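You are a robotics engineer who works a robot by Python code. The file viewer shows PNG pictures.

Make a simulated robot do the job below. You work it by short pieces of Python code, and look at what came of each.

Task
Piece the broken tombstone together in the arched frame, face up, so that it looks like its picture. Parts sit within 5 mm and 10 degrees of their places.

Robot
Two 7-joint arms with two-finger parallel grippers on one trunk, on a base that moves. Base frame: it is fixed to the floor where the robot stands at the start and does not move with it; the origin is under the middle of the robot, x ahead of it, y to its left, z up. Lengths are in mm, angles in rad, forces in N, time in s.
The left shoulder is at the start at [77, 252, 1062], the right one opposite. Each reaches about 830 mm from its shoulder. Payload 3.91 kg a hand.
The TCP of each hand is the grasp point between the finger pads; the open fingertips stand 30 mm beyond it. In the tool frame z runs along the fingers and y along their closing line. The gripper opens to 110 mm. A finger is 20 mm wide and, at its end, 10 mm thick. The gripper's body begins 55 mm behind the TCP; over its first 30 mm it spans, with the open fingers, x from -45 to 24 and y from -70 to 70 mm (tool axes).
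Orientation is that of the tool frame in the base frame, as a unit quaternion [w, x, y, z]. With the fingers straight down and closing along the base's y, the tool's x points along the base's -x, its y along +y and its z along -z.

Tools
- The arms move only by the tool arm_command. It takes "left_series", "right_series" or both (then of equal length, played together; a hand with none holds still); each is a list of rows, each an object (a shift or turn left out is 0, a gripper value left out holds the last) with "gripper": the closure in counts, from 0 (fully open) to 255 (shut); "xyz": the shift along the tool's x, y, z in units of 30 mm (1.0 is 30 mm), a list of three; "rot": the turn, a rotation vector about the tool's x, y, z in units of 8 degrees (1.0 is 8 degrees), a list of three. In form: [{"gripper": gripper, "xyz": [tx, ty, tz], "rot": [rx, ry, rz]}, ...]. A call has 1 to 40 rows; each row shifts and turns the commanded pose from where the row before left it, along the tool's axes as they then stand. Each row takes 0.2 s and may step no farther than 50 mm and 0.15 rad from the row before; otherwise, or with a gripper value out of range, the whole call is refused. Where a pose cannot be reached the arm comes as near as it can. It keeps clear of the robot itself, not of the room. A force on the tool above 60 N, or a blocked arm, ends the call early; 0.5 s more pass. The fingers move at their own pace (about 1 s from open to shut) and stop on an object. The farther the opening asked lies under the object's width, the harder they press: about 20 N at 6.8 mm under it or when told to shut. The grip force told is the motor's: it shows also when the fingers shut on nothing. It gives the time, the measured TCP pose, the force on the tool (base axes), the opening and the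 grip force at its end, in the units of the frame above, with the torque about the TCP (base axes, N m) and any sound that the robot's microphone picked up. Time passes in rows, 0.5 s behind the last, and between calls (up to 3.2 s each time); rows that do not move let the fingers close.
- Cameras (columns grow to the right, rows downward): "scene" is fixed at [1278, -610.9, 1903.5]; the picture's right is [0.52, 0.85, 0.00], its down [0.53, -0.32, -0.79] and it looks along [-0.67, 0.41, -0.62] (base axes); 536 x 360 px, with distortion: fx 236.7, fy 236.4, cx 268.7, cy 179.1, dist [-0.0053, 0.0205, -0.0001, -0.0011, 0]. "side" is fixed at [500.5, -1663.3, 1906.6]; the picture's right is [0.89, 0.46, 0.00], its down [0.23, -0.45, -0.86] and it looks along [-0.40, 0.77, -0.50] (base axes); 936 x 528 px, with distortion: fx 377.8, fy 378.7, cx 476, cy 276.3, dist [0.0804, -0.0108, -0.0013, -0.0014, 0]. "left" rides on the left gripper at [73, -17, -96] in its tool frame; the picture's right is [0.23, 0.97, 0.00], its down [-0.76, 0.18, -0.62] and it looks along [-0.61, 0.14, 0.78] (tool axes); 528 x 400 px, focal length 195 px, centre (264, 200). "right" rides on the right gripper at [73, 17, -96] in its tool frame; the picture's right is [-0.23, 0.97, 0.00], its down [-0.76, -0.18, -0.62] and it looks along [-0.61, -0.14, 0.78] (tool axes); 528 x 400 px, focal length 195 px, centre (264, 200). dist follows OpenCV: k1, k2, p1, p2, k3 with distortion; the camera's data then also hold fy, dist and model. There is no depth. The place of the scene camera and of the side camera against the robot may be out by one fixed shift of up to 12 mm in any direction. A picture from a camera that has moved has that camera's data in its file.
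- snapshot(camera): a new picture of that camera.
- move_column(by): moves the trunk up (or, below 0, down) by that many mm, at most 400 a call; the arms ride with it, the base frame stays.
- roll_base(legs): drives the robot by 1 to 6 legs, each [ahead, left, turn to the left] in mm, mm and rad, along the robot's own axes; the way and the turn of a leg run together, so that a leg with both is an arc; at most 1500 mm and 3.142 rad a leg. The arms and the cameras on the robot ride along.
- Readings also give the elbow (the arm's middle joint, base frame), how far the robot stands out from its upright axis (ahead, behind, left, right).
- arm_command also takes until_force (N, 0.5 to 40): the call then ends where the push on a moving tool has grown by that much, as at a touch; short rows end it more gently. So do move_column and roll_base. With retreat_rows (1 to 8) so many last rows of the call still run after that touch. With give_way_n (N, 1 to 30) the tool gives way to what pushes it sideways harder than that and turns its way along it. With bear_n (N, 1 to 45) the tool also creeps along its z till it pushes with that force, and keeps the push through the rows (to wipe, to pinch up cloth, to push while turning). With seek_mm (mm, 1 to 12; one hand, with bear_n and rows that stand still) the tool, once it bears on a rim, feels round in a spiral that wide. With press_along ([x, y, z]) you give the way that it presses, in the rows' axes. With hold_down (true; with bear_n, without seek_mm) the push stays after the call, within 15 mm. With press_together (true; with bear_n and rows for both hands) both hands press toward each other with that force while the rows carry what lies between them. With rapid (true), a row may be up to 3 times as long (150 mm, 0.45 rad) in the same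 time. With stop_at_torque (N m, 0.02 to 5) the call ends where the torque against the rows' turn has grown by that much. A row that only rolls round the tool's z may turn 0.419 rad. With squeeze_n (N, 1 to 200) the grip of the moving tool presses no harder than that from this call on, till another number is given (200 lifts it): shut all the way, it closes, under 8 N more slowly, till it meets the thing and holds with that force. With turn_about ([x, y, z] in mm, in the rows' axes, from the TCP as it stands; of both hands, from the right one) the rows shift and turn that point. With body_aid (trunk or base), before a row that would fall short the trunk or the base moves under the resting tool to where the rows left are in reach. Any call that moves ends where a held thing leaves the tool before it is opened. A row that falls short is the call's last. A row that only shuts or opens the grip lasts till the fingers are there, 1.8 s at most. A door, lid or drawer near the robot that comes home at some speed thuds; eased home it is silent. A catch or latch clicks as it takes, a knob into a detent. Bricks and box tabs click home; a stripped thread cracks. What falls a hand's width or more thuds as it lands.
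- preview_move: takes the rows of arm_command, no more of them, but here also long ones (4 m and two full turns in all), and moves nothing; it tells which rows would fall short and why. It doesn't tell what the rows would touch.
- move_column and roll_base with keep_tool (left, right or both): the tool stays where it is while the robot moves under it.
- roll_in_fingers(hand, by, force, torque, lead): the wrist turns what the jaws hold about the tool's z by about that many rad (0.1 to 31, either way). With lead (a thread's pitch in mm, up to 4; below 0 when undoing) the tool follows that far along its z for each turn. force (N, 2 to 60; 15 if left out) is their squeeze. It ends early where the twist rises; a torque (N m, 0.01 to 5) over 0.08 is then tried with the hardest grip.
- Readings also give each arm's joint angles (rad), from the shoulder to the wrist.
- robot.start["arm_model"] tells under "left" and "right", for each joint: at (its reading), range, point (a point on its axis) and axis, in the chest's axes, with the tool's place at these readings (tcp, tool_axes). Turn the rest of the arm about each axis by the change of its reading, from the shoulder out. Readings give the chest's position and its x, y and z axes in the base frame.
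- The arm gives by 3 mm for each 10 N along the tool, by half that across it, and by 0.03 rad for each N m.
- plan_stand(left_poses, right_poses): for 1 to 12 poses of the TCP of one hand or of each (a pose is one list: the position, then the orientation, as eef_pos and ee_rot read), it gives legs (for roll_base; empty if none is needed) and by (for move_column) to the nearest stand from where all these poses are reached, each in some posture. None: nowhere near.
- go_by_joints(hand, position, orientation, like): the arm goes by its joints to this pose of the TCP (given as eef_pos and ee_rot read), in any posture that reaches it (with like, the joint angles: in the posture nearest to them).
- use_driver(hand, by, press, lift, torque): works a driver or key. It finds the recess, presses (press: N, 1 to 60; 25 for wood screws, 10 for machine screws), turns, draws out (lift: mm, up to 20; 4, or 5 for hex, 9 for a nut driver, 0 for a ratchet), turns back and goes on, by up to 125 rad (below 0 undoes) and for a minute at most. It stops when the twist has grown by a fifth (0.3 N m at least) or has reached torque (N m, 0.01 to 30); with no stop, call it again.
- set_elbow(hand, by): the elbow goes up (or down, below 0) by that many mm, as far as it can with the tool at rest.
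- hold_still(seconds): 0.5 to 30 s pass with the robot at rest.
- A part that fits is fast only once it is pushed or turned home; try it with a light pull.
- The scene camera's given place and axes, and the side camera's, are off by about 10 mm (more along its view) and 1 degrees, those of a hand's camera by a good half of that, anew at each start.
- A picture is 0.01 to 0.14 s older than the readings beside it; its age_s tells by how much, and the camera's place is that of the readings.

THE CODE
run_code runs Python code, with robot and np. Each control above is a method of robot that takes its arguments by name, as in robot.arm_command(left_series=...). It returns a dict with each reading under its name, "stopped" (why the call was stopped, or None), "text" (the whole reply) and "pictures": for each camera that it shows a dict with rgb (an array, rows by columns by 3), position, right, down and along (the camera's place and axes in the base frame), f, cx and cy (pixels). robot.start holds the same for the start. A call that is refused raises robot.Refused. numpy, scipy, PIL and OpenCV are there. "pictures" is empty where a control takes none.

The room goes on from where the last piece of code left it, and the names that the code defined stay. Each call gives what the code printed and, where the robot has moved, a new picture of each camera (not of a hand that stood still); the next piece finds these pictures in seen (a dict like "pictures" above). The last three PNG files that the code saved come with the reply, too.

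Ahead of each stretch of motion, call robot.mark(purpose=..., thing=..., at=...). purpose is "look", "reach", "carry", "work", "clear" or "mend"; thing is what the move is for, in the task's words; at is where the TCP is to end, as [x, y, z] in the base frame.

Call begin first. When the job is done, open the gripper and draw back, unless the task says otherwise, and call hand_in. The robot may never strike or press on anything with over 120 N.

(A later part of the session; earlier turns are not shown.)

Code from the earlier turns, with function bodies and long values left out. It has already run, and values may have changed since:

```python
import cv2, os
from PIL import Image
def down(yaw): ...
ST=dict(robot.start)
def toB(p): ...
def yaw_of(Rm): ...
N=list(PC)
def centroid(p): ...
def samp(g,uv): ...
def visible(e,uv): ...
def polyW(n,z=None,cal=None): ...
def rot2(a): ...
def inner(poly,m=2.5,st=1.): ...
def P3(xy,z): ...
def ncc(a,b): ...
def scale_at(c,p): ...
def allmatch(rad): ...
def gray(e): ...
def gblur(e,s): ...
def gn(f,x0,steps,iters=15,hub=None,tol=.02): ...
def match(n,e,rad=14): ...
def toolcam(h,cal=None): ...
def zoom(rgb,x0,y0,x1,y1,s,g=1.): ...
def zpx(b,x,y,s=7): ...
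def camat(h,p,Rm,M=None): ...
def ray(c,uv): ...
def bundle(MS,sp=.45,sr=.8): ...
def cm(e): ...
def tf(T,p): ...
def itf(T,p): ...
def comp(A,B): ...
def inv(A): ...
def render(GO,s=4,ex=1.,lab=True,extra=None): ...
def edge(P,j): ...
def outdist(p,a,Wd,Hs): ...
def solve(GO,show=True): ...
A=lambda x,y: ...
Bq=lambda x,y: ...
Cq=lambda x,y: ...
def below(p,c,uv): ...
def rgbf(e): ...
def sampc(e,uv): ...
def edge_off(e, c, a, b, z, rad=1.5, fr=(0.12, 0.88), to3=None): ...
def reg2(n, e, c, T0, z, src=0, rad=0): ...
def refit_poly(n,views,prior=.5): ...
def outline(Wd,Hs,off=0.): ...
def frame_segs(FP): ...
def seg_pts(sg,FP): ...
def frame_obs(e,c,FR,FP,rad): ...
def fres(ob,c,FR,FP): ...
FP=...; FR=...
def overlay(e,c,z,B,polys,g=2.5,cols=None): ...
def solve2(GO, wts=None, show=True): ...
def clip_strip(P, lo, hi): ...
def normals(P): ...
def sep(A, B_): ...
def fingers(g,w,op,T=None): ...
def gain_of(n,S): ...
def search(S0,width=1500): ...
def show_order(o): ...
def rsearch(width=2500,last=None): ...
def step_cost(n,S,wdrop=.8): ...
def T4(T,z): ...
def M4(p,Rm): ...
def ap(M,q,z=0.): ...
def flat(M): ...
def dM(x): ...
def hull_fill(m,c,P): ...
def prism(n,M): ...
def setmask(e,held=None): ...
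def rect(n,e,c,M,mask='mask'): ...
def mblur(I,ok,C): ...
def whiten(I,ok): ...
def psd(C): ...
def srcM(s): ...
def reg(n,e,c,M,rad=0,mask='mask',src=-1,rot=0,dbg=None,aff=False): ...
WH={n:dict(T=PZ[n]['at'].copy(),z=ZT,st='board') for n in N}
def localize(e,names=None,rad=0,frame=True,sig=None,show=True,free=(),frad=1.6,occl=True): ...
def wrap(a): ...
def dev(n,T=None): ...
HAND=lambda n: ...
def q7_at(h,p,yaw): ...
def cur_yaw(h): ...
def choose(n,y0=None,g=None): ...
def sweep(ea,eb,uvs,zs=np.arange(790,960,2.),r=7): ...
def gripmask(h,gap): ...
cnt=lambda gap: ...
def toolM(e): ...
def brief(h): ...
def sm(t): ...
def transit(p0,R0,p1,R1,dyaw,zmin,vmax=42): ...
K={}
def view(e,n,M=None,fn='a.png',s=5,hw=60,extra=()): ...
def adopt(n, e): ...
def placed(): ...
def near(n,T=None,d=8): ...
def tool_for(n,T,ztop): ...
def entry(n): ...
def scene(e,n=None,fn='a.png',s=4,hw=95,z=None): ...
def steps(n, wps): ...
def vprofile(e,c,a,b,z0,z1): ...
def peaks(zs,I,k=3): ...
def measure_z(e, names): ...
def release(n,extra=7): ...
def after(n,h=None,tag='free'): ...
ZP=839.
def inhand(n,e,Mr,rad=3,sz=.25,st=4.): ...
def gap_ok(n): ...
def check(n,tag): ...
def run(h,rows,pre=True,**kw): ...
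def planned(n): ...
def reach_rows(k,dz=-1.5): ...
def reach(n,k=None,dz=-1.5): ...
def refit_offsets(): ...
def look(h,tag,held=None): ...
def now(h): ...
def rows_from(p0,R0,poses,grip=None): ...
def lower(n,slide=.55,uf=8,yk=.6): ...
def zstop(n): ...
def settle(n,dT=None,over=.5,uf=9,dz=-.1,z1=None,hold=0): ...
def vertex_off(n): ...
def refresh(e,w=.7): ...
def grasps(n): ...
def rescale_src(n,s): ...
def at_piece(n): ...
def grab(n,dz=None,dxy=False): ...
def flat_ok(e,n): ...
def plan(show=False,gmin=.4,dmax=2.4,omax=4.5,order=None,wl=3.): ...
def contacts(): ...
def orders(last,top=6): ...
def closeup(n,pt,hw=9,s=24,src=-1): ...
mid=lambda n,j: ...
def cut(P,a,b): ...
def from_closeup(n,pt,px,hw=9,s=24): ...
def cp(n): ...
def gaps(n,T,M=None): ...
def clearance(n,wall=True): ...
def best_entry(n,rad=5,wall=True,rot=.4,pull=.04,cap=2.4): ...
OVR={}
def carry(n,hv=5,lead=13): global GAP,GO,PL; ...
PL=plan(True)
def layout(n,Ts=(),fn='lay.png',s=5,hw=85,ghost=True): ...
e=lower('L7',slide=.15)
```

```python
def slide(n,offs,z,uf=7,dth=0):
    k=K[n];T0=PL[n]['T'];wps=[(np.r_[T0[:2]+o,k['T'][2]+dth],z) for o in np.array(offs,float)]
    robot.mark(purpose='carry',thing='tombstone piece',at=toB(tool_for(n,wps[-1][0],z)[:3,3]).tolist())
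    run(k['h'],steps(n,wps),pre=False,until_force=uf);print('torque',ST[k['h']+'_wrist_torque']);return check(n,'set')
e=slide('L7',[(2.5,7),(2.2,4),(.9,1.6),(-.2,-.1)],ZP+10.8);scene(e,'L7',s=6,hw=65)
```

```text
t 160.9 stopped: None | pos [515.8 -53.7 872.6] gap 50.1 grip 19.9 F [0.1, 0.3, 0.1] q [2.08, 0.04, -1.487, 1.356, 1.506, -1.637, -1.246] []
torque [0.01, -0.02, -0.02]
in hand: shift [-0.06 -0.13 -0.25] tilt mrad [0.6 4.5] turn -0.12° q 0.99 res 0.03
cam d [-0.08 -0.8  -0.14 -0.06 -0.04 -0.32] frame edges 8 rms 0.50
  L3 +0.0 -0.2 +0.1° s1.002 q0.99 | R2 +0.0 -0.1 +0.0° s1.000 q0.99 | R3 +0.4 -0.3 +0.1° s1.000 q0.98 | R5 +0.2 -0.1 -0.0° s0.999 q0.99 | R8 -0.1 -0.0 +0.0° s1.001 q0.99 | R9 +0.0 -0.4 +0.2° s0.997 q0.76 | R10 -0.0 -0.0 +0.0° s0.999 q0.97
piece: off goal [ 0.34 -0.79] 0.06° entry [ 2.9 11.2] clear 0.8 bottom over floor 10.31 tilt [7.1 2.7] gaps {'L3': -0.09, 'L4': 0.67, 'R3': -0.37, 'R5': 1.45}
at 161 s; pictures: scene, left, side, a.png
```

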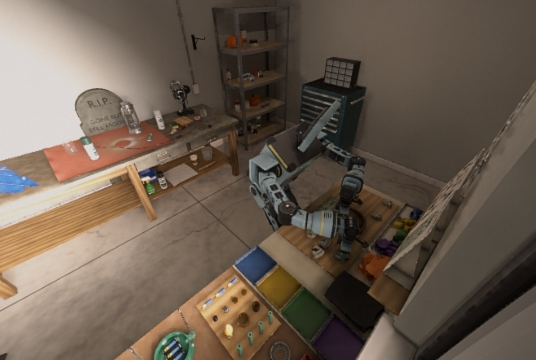

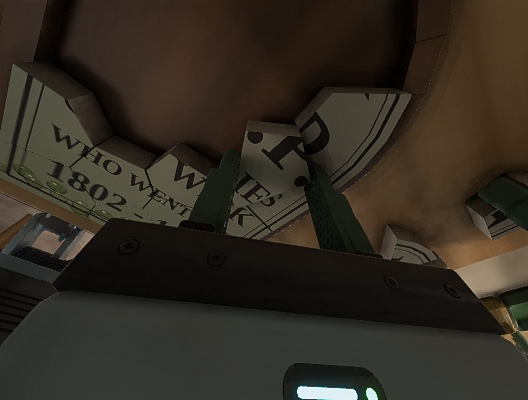

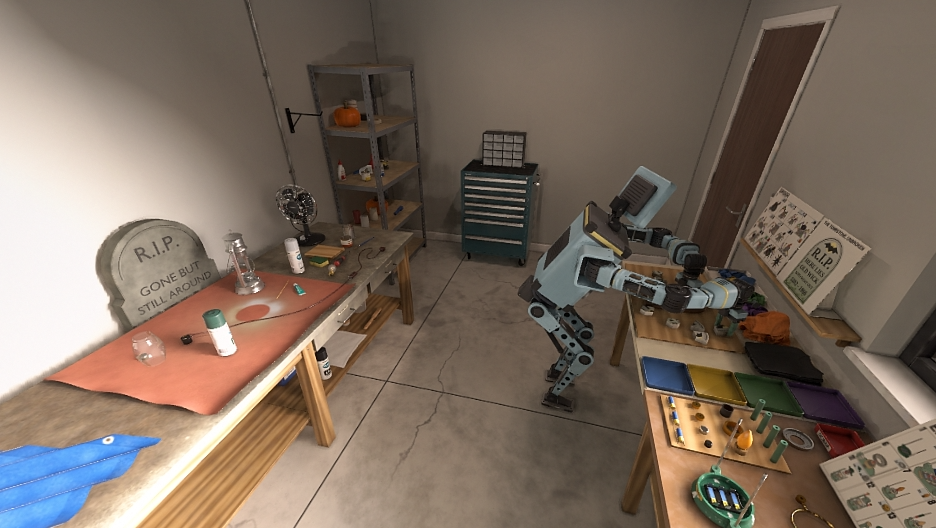

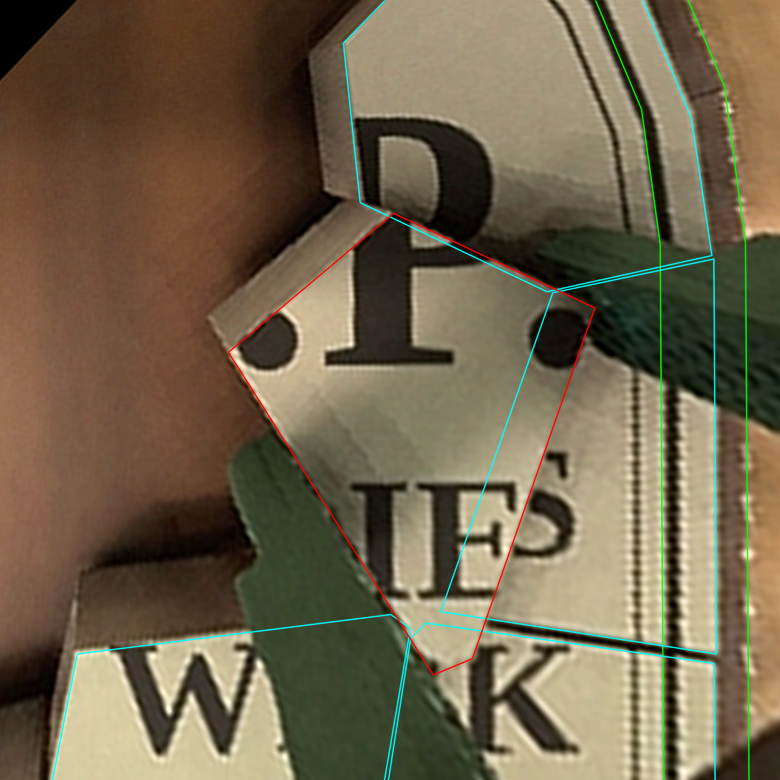

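```python
e=release('L7');print(flat_ok(e,'L7'));scene(e,'L7',s=5,hw=80);PL=plan(True)
```

```text
t 162.4 stopped: None | pos [516.  -54.  901.9] gap 56.9 grip 0.0 F [0.3, 0.7, -0.6] q [2.129, 0.035, -1.466, 1.346, 1.55, -1.67, -1.248] []
cam d [ 1.38 -1.48  0.12  0.08 -0.23 -0.84] frame edges 12 rms 0.54
  L2 -0.1 -0.1 +0.0° s1.001 q0.93 | L3 -0.2 -0.2 +0.1° s1.003 q0.99 | L4 -0.0 -0.1 +0.0° s1.001 q0.99 | L7 -0.5 +0.1 -0.2° s0.999 q0.99 | R2 -0.0 -0.0 -0.0° s1.001 q0.99 | R3 +0.3 -0.2 -0.0° s1.000 q0.99 | R5 +0.2 -0.1 -0.1° s0.998 q0.99 | R6 +0.3 -0.2 -0.4° s1.001 q0.99 | R8 +0.0 -0.1 -0.1° s1.000 q0.99 | R10 -0.0 +0.0 -0.0° s0.999 q0.97
L7 from its place [-0.69 -1.52] -0.13° gaps {'L3': -0.16, 'L4': 0.32, 'R3': 0.3, 'R5': 0.86} height {'L3': (839.4, array([-1.,  3.])), 'L4': (839.0, array([1., 1.])), 'L7': (838.3, array([-4., 12.])), 'R3': (839.3, array([12.,  4.])), 'R5': (838.3, array([-1., 10.]))}
True
L9 shift [-0.7 -2.2] -0.0° entry [1.5 3. ] clear 2.20
R9 shift [0. 0.] 0.1° entry [-2.1  3.4] clear 2.20
R4 shift [-0.6 -0.9] 0.3° entry [1.6 1.2] clear 2.20
L10 shift [-1.7  0.1] 0.1° entry [ 4.5 -1.7] clear 2.00
R7 shift [-0.3  0.6] 0.7° entry [-2.8  0.5] clear 2.20
R6 shift [-0.4  0. ] 0.4° entry [-3.9 -1. ] clear 2.20
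L6 shift [-2.2  0.2] 0.3° entry [ 1.1 -1.9] clear 2.20
L5 shift [-1.  0.] 0.2° entry [ 2.2 -2.4] clear 2.20
R1 shift [-0.4  0. ] 0.4° entry [0.  0.4] clear 1.22
squeeze 0.0
at 162 s; pictures: scene, left, side, a.png
```

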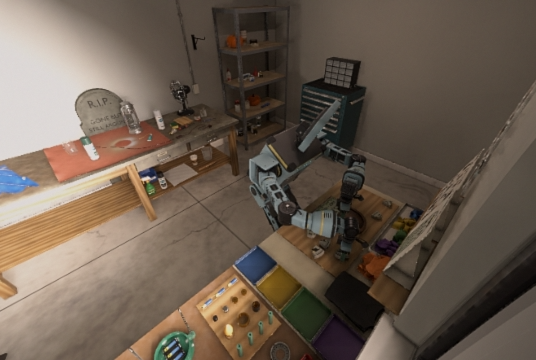

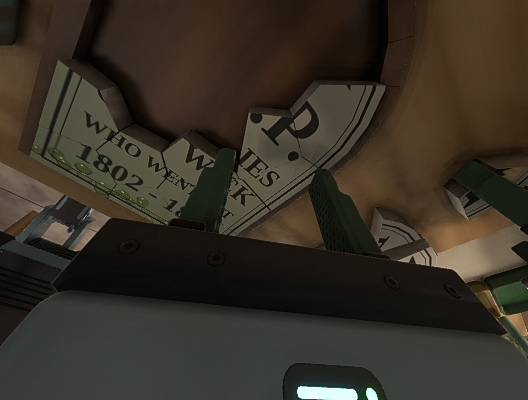

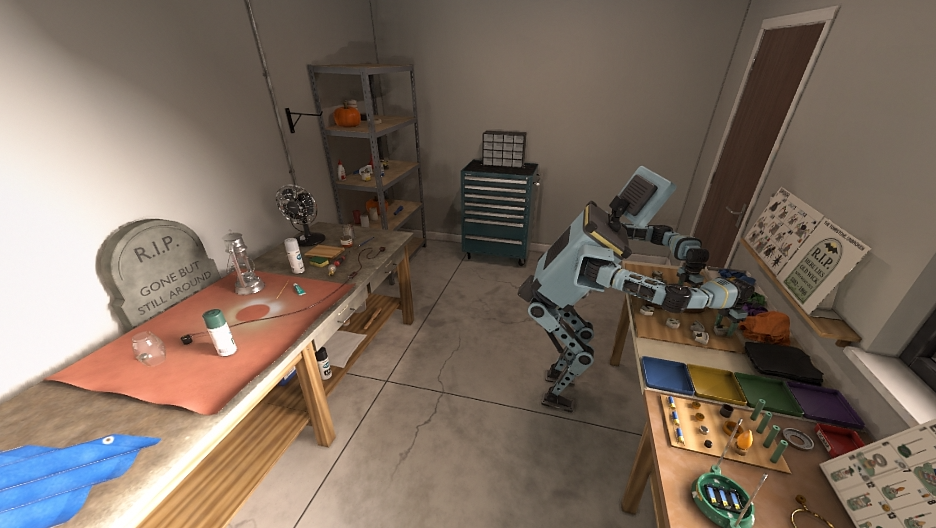

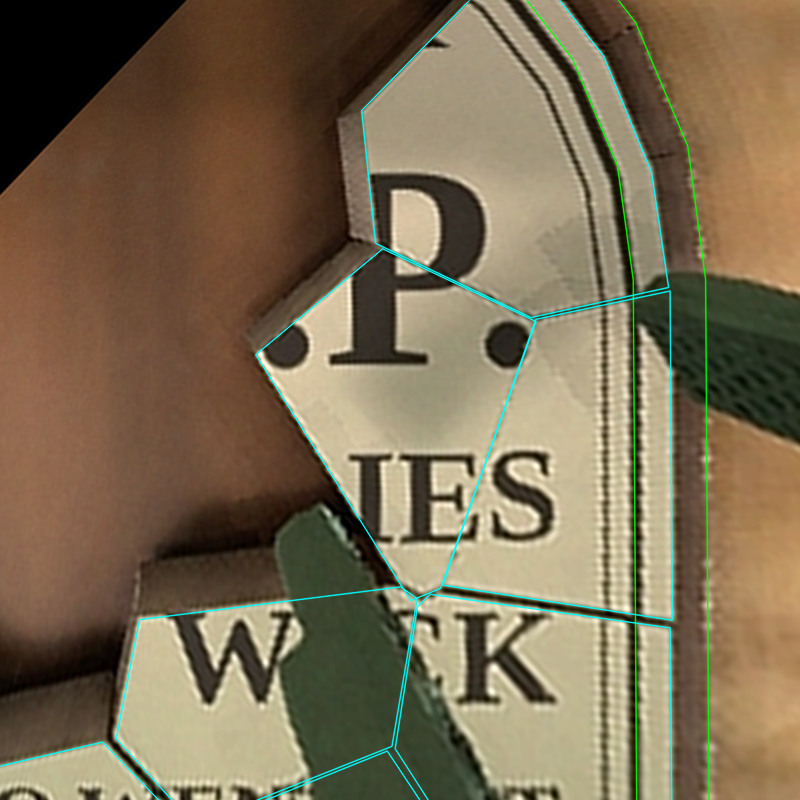

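```python
k=choose('L9');print({a:b for a,b in k.items() if a!='g'},{a:b for a,b in k['g'].items()})
e=reach('L9',k,dz=-.3);view(e,'L9')
```

```text
{'n': 'L9', 'h': 'left', 'drop': True, 'p': array([649.74764433, 304.75084618, 854.05276722]), 'yaw': np.float64(-2.1666520282602892), 'dl': np.float64(0.7089447608056716), 'q7': (np.float64(-1.68), np.float64(-0.09)), 'ok': True, 'pb': array([500.8205001 , -18.02980842])} {'j': 0, 's': np.float64(4.0), 'typ': 'A', 'pen': np.float64(0.007209875897164899), 'w': np.float64(48.03510585471713), 'g': array([ 3.10362138, -6.93732481, -2.16665203]), 'pick': set(), 'fr': np.False_, 'block': {'L7', 'R5', 'R1', 'L5'}}
L9 yaw -2.17 -> -1.46 A 0 4.0 drop
t 165.8 stopped: None | pos [646.5 304.5 853.4] gap 62.2 grip 0.1 F [0.1, 0.2, 0.5] q [2.053, 0.63, -1.473, 1.131, 1.485, -1.581, -1.672] []
cam d [ 0.   -0.01  0.02 -0.01  0.    0.  ] frame edges 0 rms 0.00
  L9 -0.4 +1.2 +0.1° s1.000 q0.99
grip point in tool axes [-0.47  0.5  -0.29] turn -0.1° tilt [ 8.5 -0.9] tool [649.  306.6 853.8] aim [649.7 304.8 854.1]
contacts along the pads [[-2.6], [24.6, -25.8]]
at 166 s; pictures: scene, left, side, a.png
```

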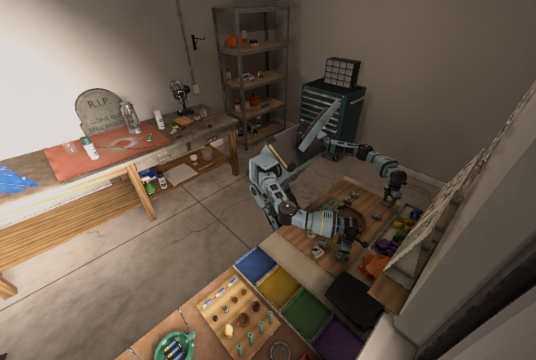

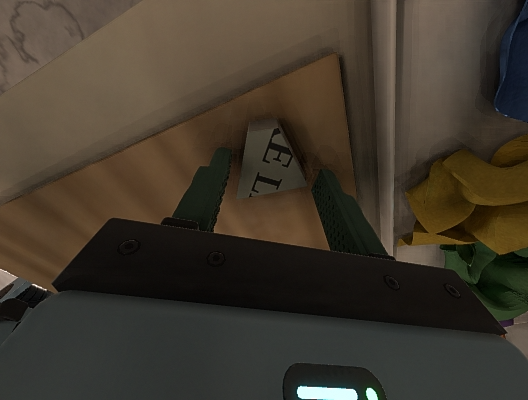

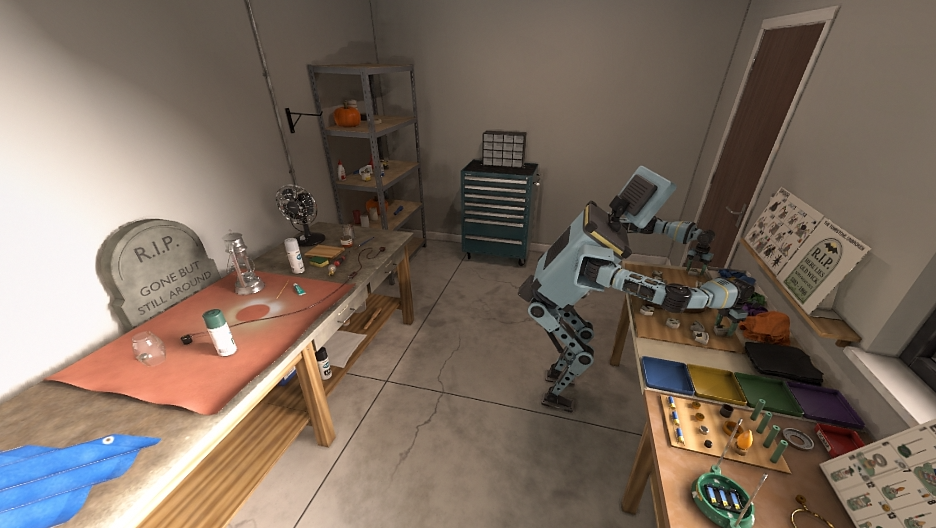

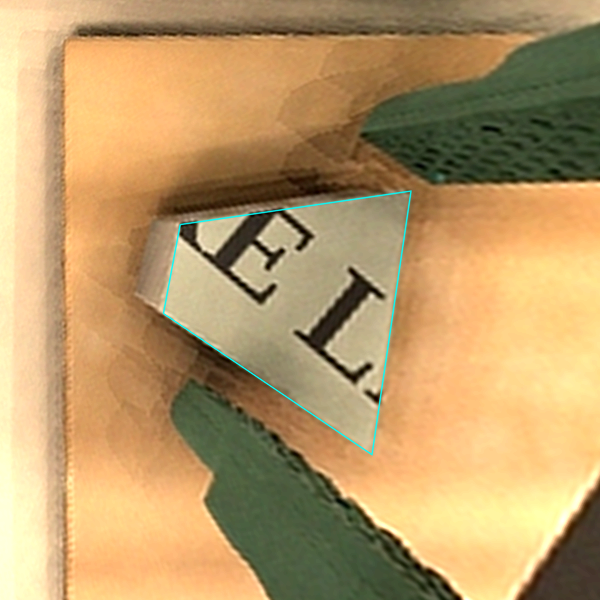

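```python
e=grab('L9');assert gap_ok('L9')
PL=plan();x,c=best_entry('L9',rad=5.5);print('best entry',x.round(2),c,'plan',PL['L9']['off'],gaps('L9',entry('L9')),gaps('L9',PL['L9']['T']))
e=carry('L9',hv=5.5);scene(e,'L9');print(gaps('L9',entry('L9')),gaps('L9',PL['L9']['T']));layout('L9',[entry('L9')])
```

```text
outline moved by [0.2 0.  0.1 0.3]
t 166.8 stopped: None | pos [646.4 304.7 853.5] gap 47.3 grip 19.8 F [0.6, 0.6, 0.0] q [2.053, 0.63, -1.473, 1.133, 1.485, -1.581, -1.67] ['left_mean force: [0.09, -0.05, 0.08]', 'right_mean force: [-0.15, -0.14, -0.08]']
cam d [0. 0. 0. 0. 0. 0.] frame edges 0 rms 0.00
  
in hand: shift [-0.3   0.24 -0.06] tilt mrad [-1.3  0.4] turn -0.21° q 0.99 res 0.02
piece top at [645.82 313.18 831.03] tilt [0.1 0.9] width 48.0 depth 7.3
best entry [ 1.65  3.38 -0.  ] 2.4052717655040396 plan [1.45099584 3.04729554] {'L7': 2.23, 'R5': 2.17} {'L4': 5.68, 'L7': 0.43, 'R5': 0.35}
t 170.4 stopped: None | pos [501.5 -17.2 889.5] gap 47.3 grip 20.2 F [0.6, 0.1, -0.4] q [2.115, 0.154, -1.473, 1.52, 1.538, -1.672, -0.098] []
in hand: shift [-0.03 -0.04 -0.04] tilt mrad [-2.4  1.8] turn -0.03° q 0.99 res 0.02
cam d [ 1.37 -1.4   0.87 -0.03 -0.53 -0.08] frame edges 19 rms 0.32
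  L1 -0.1 -0.1 -0.1° s1.001 q0.99 | L2 -0.1 +0.1 -0.1° s1.003 q0.97 | L3 -0.1 -0.3 +0.1° s1.003 q0.97 | L4 -0.1 -0.0 +0.0° s1.001 q0.97 | L8 -0.3 -0.1 -0.1° s1.002 q0.98 | R2 -0.0 +0.1 -0.0° s1.002 q0.99 | R5 +0.1 -0.0 -0.1° s0.999 q0.99
piece: off goal [3.   1.61] -0.30° entry [1.5 3. ] clear 2.2 bottom over floor 28.41 tilt [ 4.4 -0.1] gaps {'L7': 0.08, 'R5': 3.36}
{'L7': 2.22, 'R5': 2.15} {'L4': 5.66, 'L7': 0.42, 'R5': 0.34}
at 170 s; pictures: scene, left, side, a.png, lay.png
```

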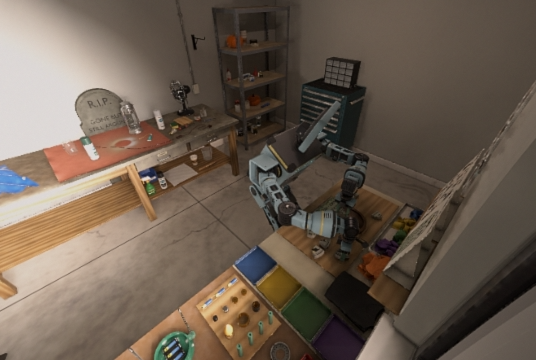

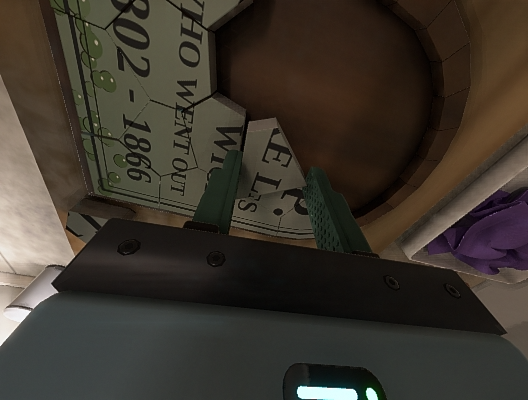

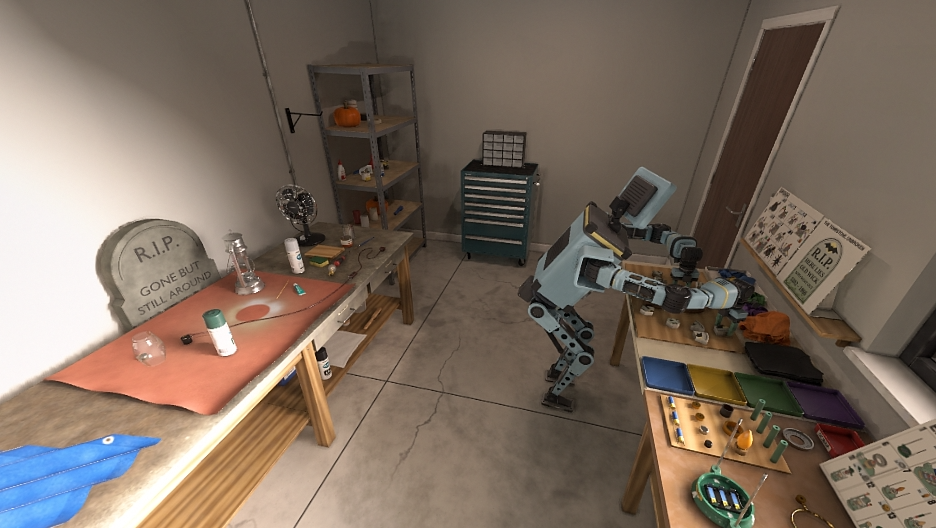

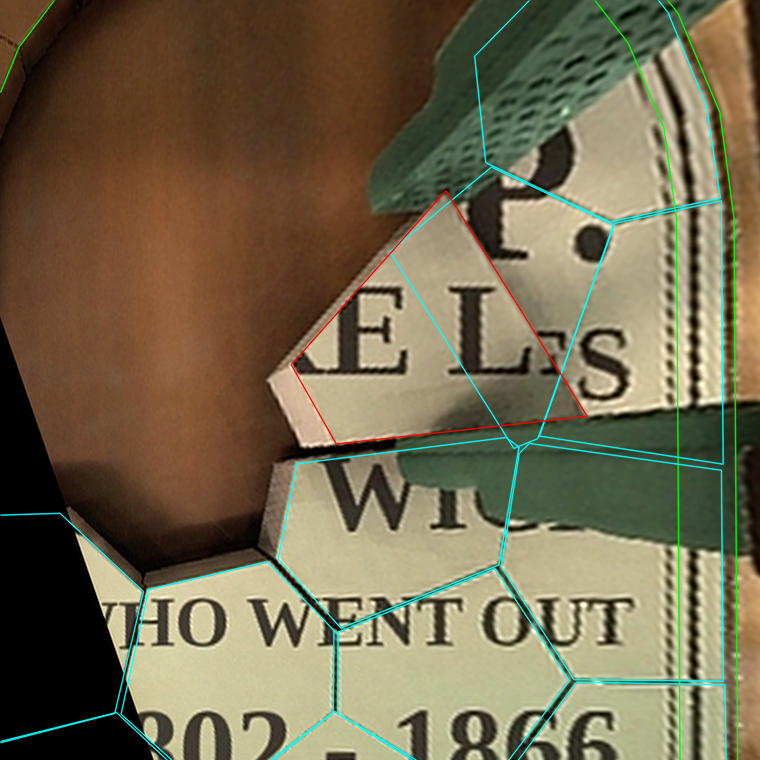

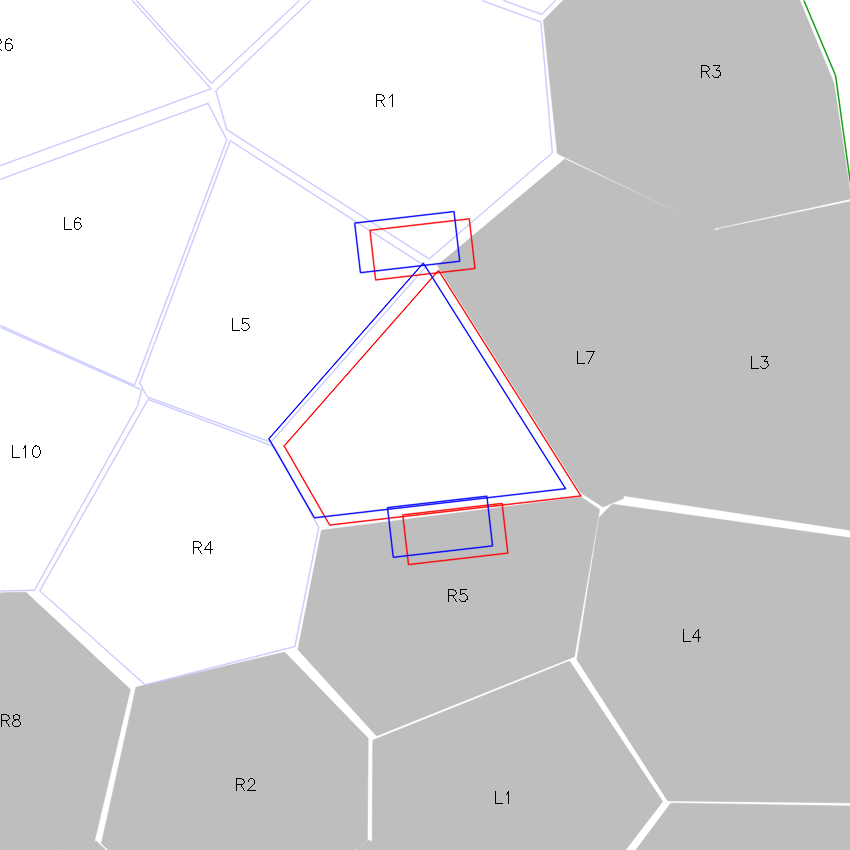

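```python
PL['L9']['off']=np.array([1.6,4.0])
e=lower('L9',slide=.7);scene(e,'L9',s=6,hw=65)
```

```text
t 172.1 stopped: None | pos [500.5 -16.4 873.7] gap 47.3 grip 20.6 F [0.8, 0.1, -0.2] q [2.087, 0.159, -1.487, 1.536, 1.51, -1.649, -0.084] []
aimed at [0.48 1.2 ] 11.2
in hand: shift [-0.02 -0.04 -0.05] tilt mrad [-3.   1.3] turn -0.05° q 0.99 res 0.02
cam d [ 0.16  0.38  0.6  -0.15 -0.65 -1.06] frame edges 19 rms 0.34
  L1 -0.1 -0.1 -0.0° s1.001 q0.99 | L2 -0.1 -0.0 -0.0° s1.002 q0.97 | L3 -0.1 -0.2 +0.1° s1.003 q0.99 | L7 +0.0 -0.0 +0.2° s0.998 q0.98 | L8 -0.2 -0.2 +0.0° s1.002 q0.98 | R2 -0.1 +0.0 +0.0° s1.002 q0.99 | R5 +0.1 -0.1 -0.1° s0.994 q0.99
piece: off goal [1.32 1.53] 0.08° entry [1.6 4. ] clear 2.2 bottom over floor 11.68 tilt [-0.8  2.8] gaps {'L7': 0.97, 'R5': 1.88}
at 172 s; pictures: scene, left, side, a.png
```

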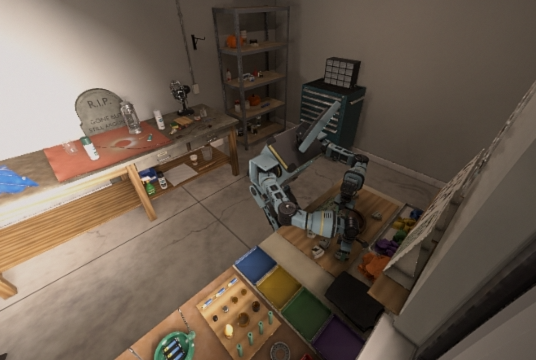

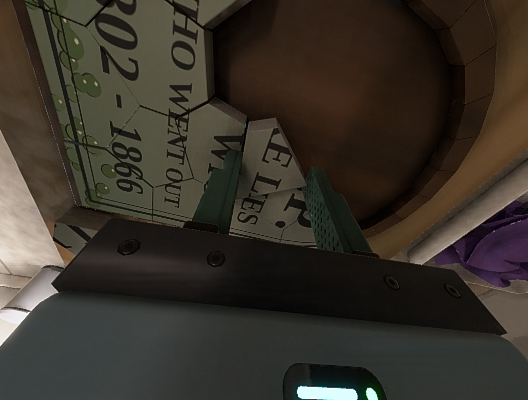

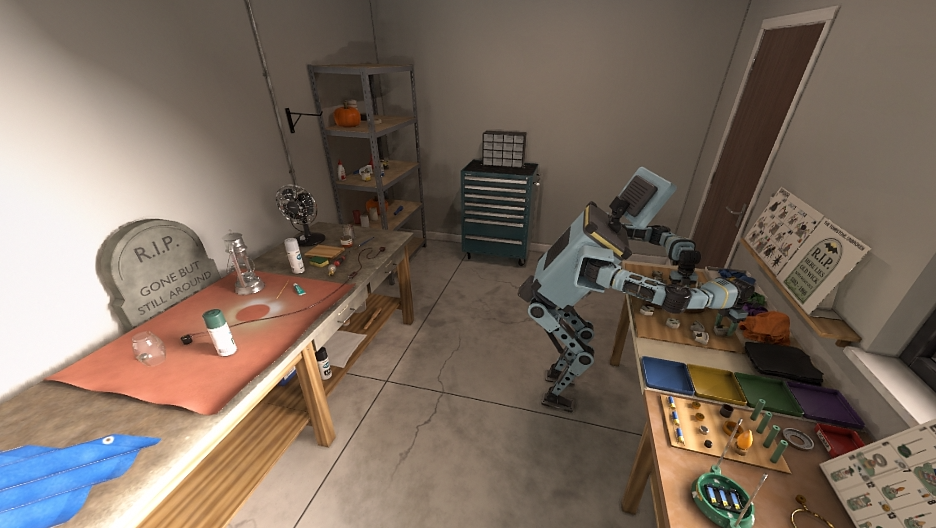

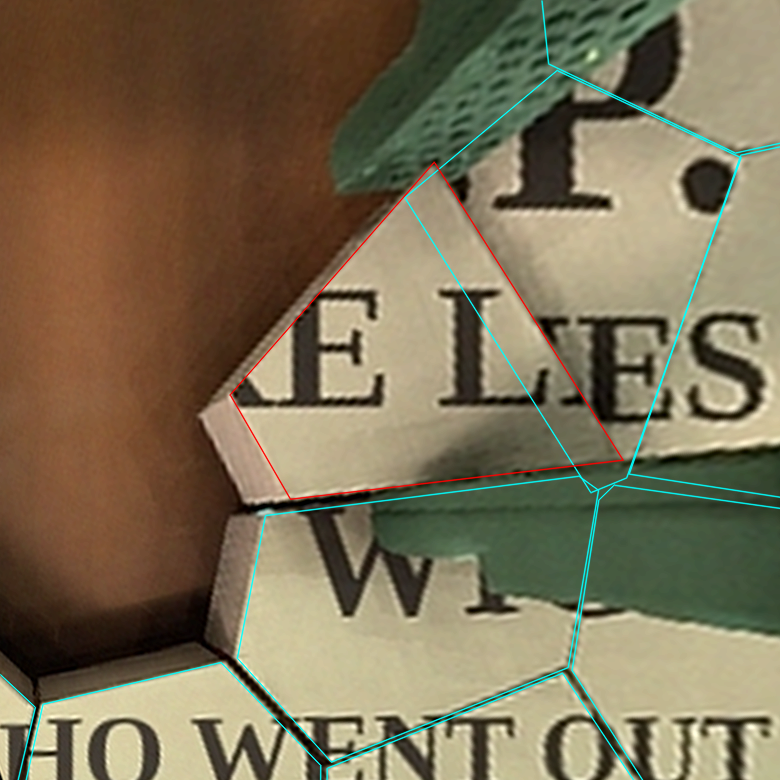

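```python
e=settle('L9',dT=[-1.4,-1.4,0],over=.3);scene(e,'L9',s=6,hw=65)
```

```text
t 172.7 stopped: None | pos [498.5 -18.  873.9] gap 47.3 grip 20.2 F [0.4, 0.4, -0.8] q [2.086, 0.157, -1.487, 1.538, 1.51, -1.649, -0.079] []
asked [-1.61 -1.61] 0.00° -0.8 torque [0.01, 0.01, -0.01]
in hand: shift [-0.02 -0.03 -0.03] tilt mrad [-2.5  1.4] turn -0.04° q 0.99 res 0.02
cam d [ 1.14 -1.49  1.12 -0.18 -0.44 -0.52] frame edges 19 rms 0.32
  L1 -0.1 -0.1 -0.0° s1.001 q0.99 | L2 -0.1 +0.0 -0.0° s1.002 q0.97 | L3 -0.1 -0.2 +0.2° s1.002 q0.98 | L7 +0.0 -0.0 +0.1° s0.999 q0.98 | L8 -0.2 -0.1 +0.0° s1.002 q0.98 | R2 -0.1 +0.1 +0.0° s1.002 q0.99 | R5 -0.0 -0.1 -0.2° s0.996 q0.98
piece: off goal [-0.29  0.08] 0.09° entry [1.6 4. ] clear 2.2 bottom over floor 11.63 tilt [-0.9  4. ] gaps {'L4': 5.52, 'L7': 0.6, 'R5': 0.1}
at 173 s; pictures: scene, side, a.png
```

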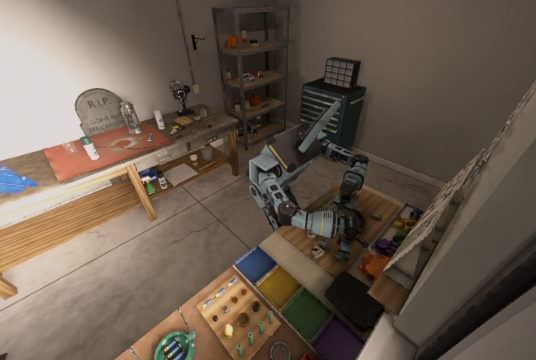

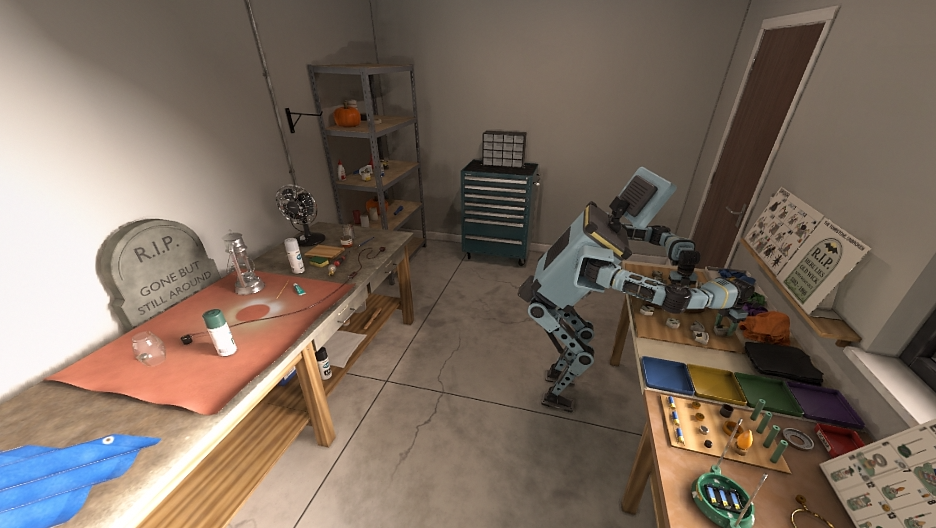

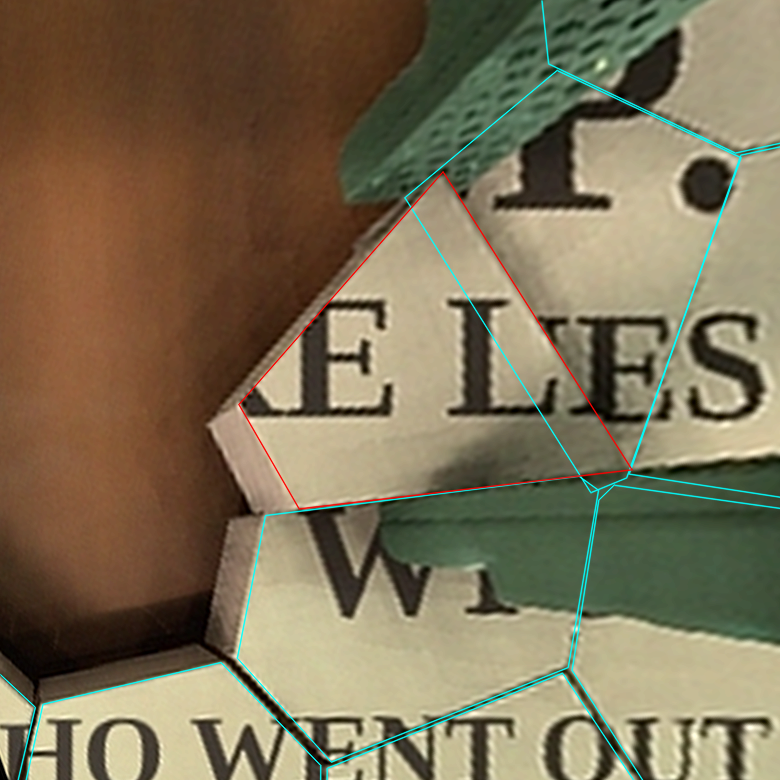

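```python
e=release('L9');print(flat_ok(e,'L9'));refresh(e);scene(e,'L9',s=5,hw=80);PL=plan(True)
```

```text
t 174.2 stopped: None | pos [498.2 -20.5 900.1] gap 54.3 grip 0.1 F [0.2, 0.5, -0.6] q [2.128, 0.148, -1.466, 1.531, 1.552, -1.677, -0.077] []
cam d [ 0.24 -0.47  0.35 -0.22 -0.3  -0.73] frame edges 19 rms 0.35
  L1 -0.1 -0.1 -0.0° s1.001 q0.99 | L2 -0.1 -0.0 +0.0° s1.002 q0.96 | L3 -0.0 -0.2 +0.1° s1.004 q0.97 | L7 +0.1 -0.1 +0.3° s1.000 q0.99 | L8 -0.2 -0.1 +0.0° s1.001 q0.98 | L9 +0.2 -0.6 +0.1° s1.002 q0.99 | R2 -0.1 +0.0 +0.1° s1.002 q0.99 | R5 +0.2 -0.1 -0.2° s1.000 q0.99
L9 from its place [-0.81 -2.58] 0.19° gaps {'L4': 5.26, 'L7': 0.05, 'R5': 0.22} height {'L7': (839.4, array([10.,  4.])), 'L9': (839.0, array([-8.,  1.])), 'R5': (839.0, array([13., -1.]))}
True
R9 shift [0. 0.] 0.1° entry [-2.1  3.4] clear 2.20
R4 shift [-0.7 -1. ] 0.2° entry [1.6 1.2] clear 2.20
L10 shift [-1.7  0.1] 0.1° entry [ 4.5 -1.8] clear 2.06
R7 shift [-0.3  0.6] 0.7° entry [-2.8  0.5] clear 2.20
R6 shift [-0.4  0. ] 0.4° entry [-3.9 -1. ] clear 2.20
L6 shift [-2.2  0.2] 0.3° entry [ 1.1 -1.9] clear 2.20
L5 shift [-0.9  0. ] 0.2° entry [ 1.5 -2.1] clear 2.20
R1 shift [0.  0.4] 0.4° entry [-0.4  0. ] clear 1.21
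squeeze 0.0
at 174 s; pictures: scene, left, side, a.png
```

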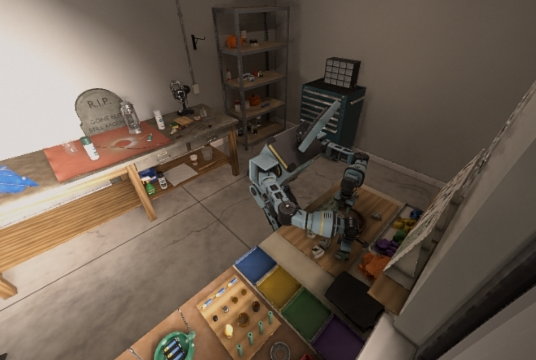

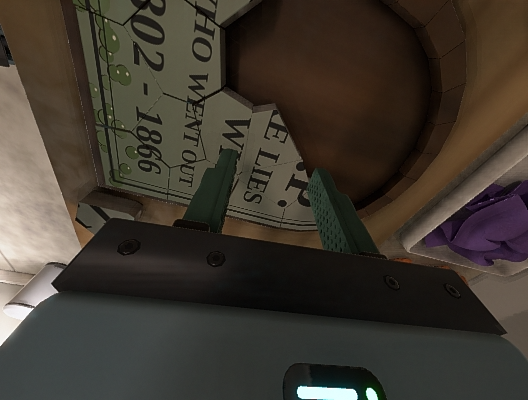

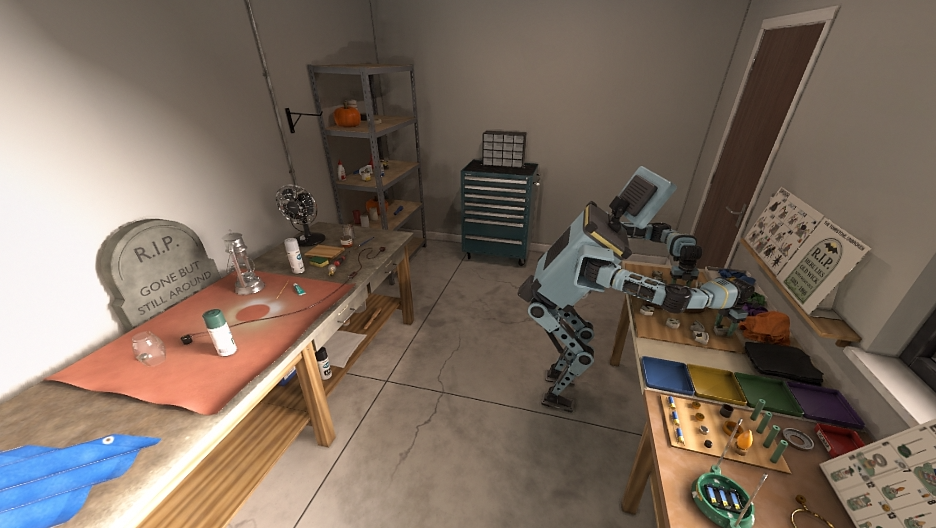

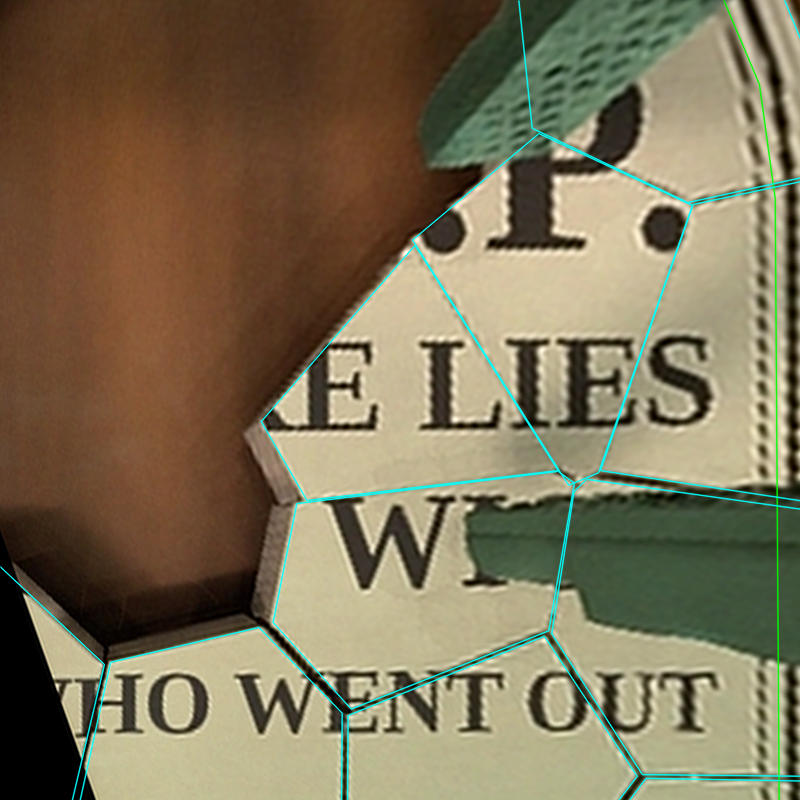

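```python
def park(n,p,k=None):
    k=k or planned(n);h=k['h'];p0,R0=now(h);p=np.array(p,float)
    dy=k['yaw']-cur_yaw(h);dy=wrap(k['yaw']-yaw_of(R0))+2*np.pi*round((dy-wrap(k['yaw']-yaw_of(R0)))/(2*np.pi))
    ps=transit(p0,R0,p,down(k['yaw']),dy,894)
    robot.mark(purpose='clear',thing='tombstone piece',at=toB(p).tolist())
    run(h,rows_from(p0,R0,ps,[cnt(k['g']['w']+14)]+[None]*(len(ps)-1)));return k
k=planned('L10');print({a:b for a,b in k.items() if a!='g'},k['g'],cur_yaw('left'))
for n in('R9','R4'):
    kk=K['R9'] if n=='R9' else planned(n);print(n,{a:b for a,b in kk.items() if a in('yaw','dl','drop','q7','pb','p')},kk['g'])
print(down(k['yaw']).round(2))
```

```text
{'n': 'L10', 'h': 'left', 'drop': True, 'p': array([642.2821784 , 152.03126217, 854.05276722]), 'yaw': np.float64(-0.5605165025677135), 'dl': np.float64(-1.4271511412252005), 'q7': (np.float64(0.2), np.float64(-0.64)), 'ok': True, 'pb': array([485.24833285,  76.32117684])} {'j': 4, 's': np.float64(3.0), 'typ': 'A', 'pen': 0.0, 'w': np.float64(56.657985935260186), 'g': array([-5.4333787 , -3.01334657,  2.58107615]), 'pick': set(), 'fr': np.False_, 'block': {'R8', 'L6'}} -1.454806372772771
R9 {'drop': False, 'p': array([ 654.8031718 , -238.76477481,  854.05276722]), 'yaw': np.float64(-2.695593719849318), 'dl': np.float64(0.7761560959142373), 'q7': (np.float64(0.15), np.float64(-0.24)), 'pb': array([607.39783109, -21.82589462])} {'j': 0, 's': np.float64(-6.0), 'typ': 'A', 'pen': np.float64(0.08891222346141106), 'w': np.float64(47.699033055308206), 'g': array([ 4.75274006,  3.96924766, -2.69559372]), 'pick': set(), 'fr': np.False_, 'block': {'R1'}}
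R4 {'drop': True, 'p': array([ 451.55783968, -240.97523361,  854.05276722]), 'yaw': np.float64(-1.8324811985875091), 'dl': np.float64(-0.46781747757056635), 'q7': (np.float64(-0.18), np.float64(0.63)), 'pb': array([471.30262201,  34.40834569])} {'j': 0, 's': np.float64(-3.0), 'typ': 'A', 'pen': 0.0, 'w': np.float64(52.75927983854117), 'g': array([ 1.45643012,  2.71566274, -1.8324812 ]), 'pick': set(), 'fr': np.False_, 'block': {'L9', 'R8', 'L5'}}
[[-0.85  0.53  0.  ]
 [ 0.53  0.85  0.  ]
 [ 0.    0.   -1.  ]]
at 174 s; pictures: none, as the robot has not moved
```

```python
KL10=park('L10',[640,245,900],k)
e=look('left','park');localize(e)
e=at_piece('R9');view(e,'R9')
```

```text
t 176.7 stopped: None | pos [640.4 246.9 900.5] gap 71.0 grip 0.1 F [-0.3, 0.1, -0.3] q [2.108, 0.548, -1.428, 1.176, 1.503, -1.682, 0.061] []
cam d [ 0.68 -0.17  0.77 -0.57 -0.06  0.47] frame edges 17 rms 0.17
  
cam d [-0.17  0.1   0.54  0.08 -0.03  0.08] frame edges 0 rms 0.00
  L7 -0.1 +0.0 +0.0° s0.998 q0.97 | L9 -0.0 +0.1 +0.5° s1.017 q0.95 | R3 +0.1 -0.1 +0.0° s0.999 q0.99 | R9 +0.0 -0.0 +0.1° s0.998 q0.97
cam d [-0.   -0.02 -0.1  -0.19 -0.2   0.03] frame edges 0 rms 0.00
  L7 -0.1 +0.1 +0.0° s0.998 q0.97 | L9 -0.1 +0.1 +0.5° s1.017 q0.95 | R3 +0.1 -0.1 +0.0° s0.999 q0.99 | R9 -0.0 -0.1 +0.1° s0.999 q0.97
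grip point in tool axes [ 0.2   0.93 -2.26] turn -0.2° tilt [-0.2 -2.4] tool [ 654.1 -237.8  851.8] aim [ 654.8 -238.8  854.1]
contacts along the pads [[-22.8, 2.5], [12.7, -25.8]]
at 177 s; pictures: scene, left, side, a.png
```

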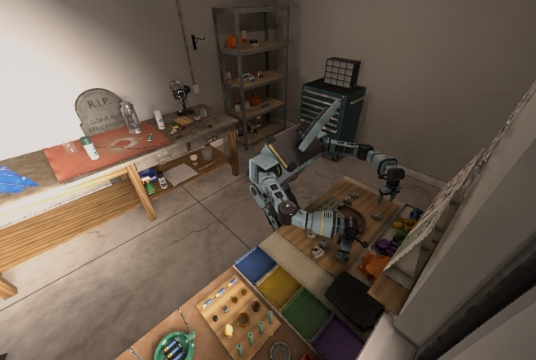

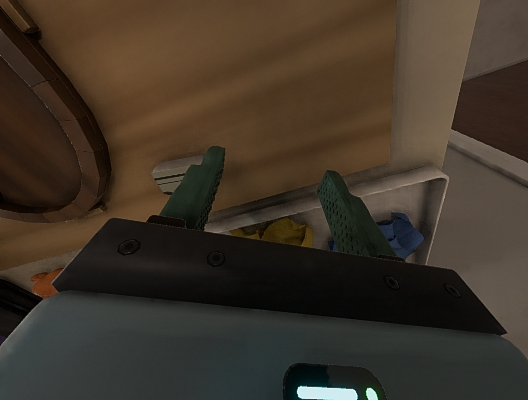

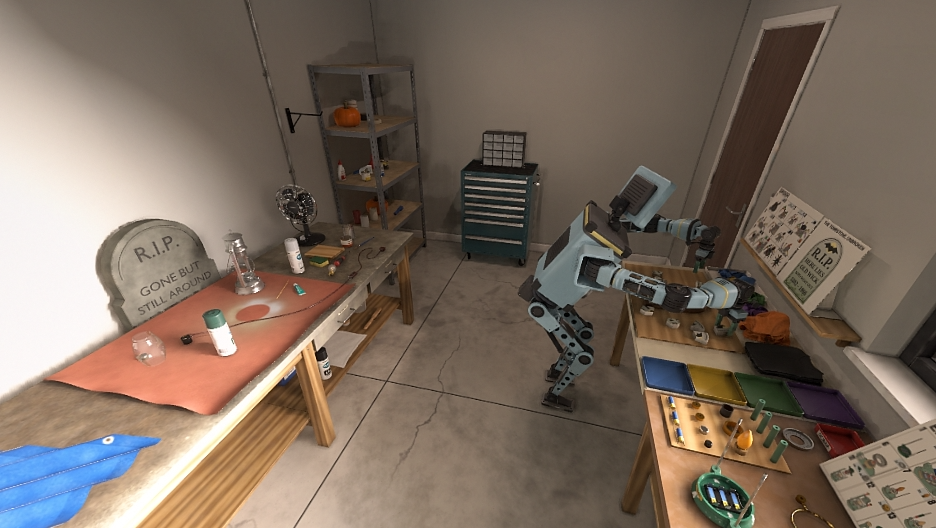

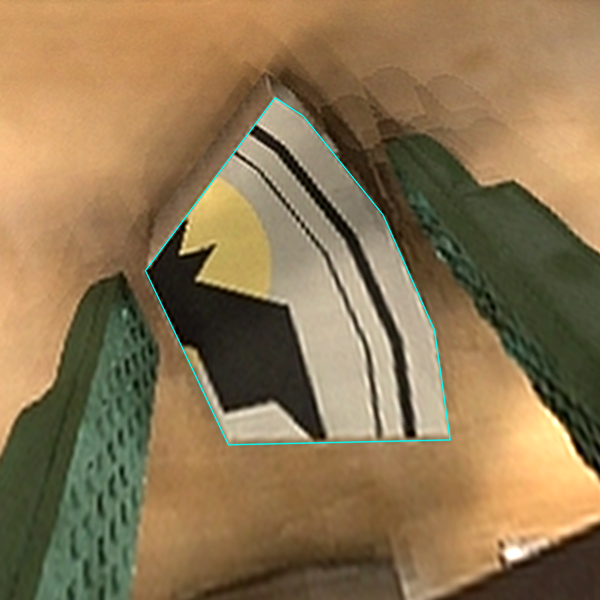

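```python
e=grab('R9',dz=-1.9);print(gap_ok('R9'))
PL=plan(True);print(gaps('R9',entry('R9')),gaps('R9',PL['R9']['T']));layout('R9',[entry('R9')])
```

```text
outline moved by [0.2 0.1 0.1 0.2 0.5 0.4 0.1]
t 177.9 stopped: None | pos [ 652.6 -237.5  854.9] gap 47.1 grip 20.0 F [-0.2, -0.6, -0.7] q [2.059, 0.499, -1.484, 1.096, -1.653, 1.59, 0.15] []
cam d [ 0.63  0.3  -1.09 -0.43 -0.4  -0.46] frame edges 0 rms 0.00
  L7 -0.1 +0.0 +0.1° s0.992 q0.96 | L9 -0.4 -0.1 +1.2° s1.020 q0.96 | R3 +0.1 -0.1 +0.1° s1.000 q0.99
in hand: shift [-0.39  0.51 -0.37] tilt mrad [-5.2 -1.7] turn 0.19° q 0.99 res 0.05
piece top at [ 649.85 -241.66  830.99] tilt [-0.1  4.6] width 47.7 depth 7.0
True
R9 shift [0. 0.] 0.1° entry [-2.1  3.4] clear 2.20
R4 shift [-0.7 -1. ] 0.2° entry [1.6 1.2] clear 2.20
L10 shift [-1.7  0.1] 0.1° entry [ 4.5 -1.8] clear 2.06
R7 shift [-0.3  0.6] 0.7° entry [-2.8  0.5] clear 2.20
R6 shift [-0.4  0. ] 0.4° entry [-3.9 -1. ] clear 2.20
L6 shift [-2.2  0.2] 0.3° entry [ 1.1 -1.9] clear 2.20
L5 shift [-0.9  0. ] 0.2° entry [ 1.5 -2.1] clear 2.20
R1 shift [0.  0.4] 0.4° entry [-0.4  0. ] clear 1.21
squeeze 0.0
{'R3': 2.08, 'arch': 1.94} {'R3': 1.14, 'arch': 0.29}
at 178 s; pictures: scene, right, side, lay.png
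```

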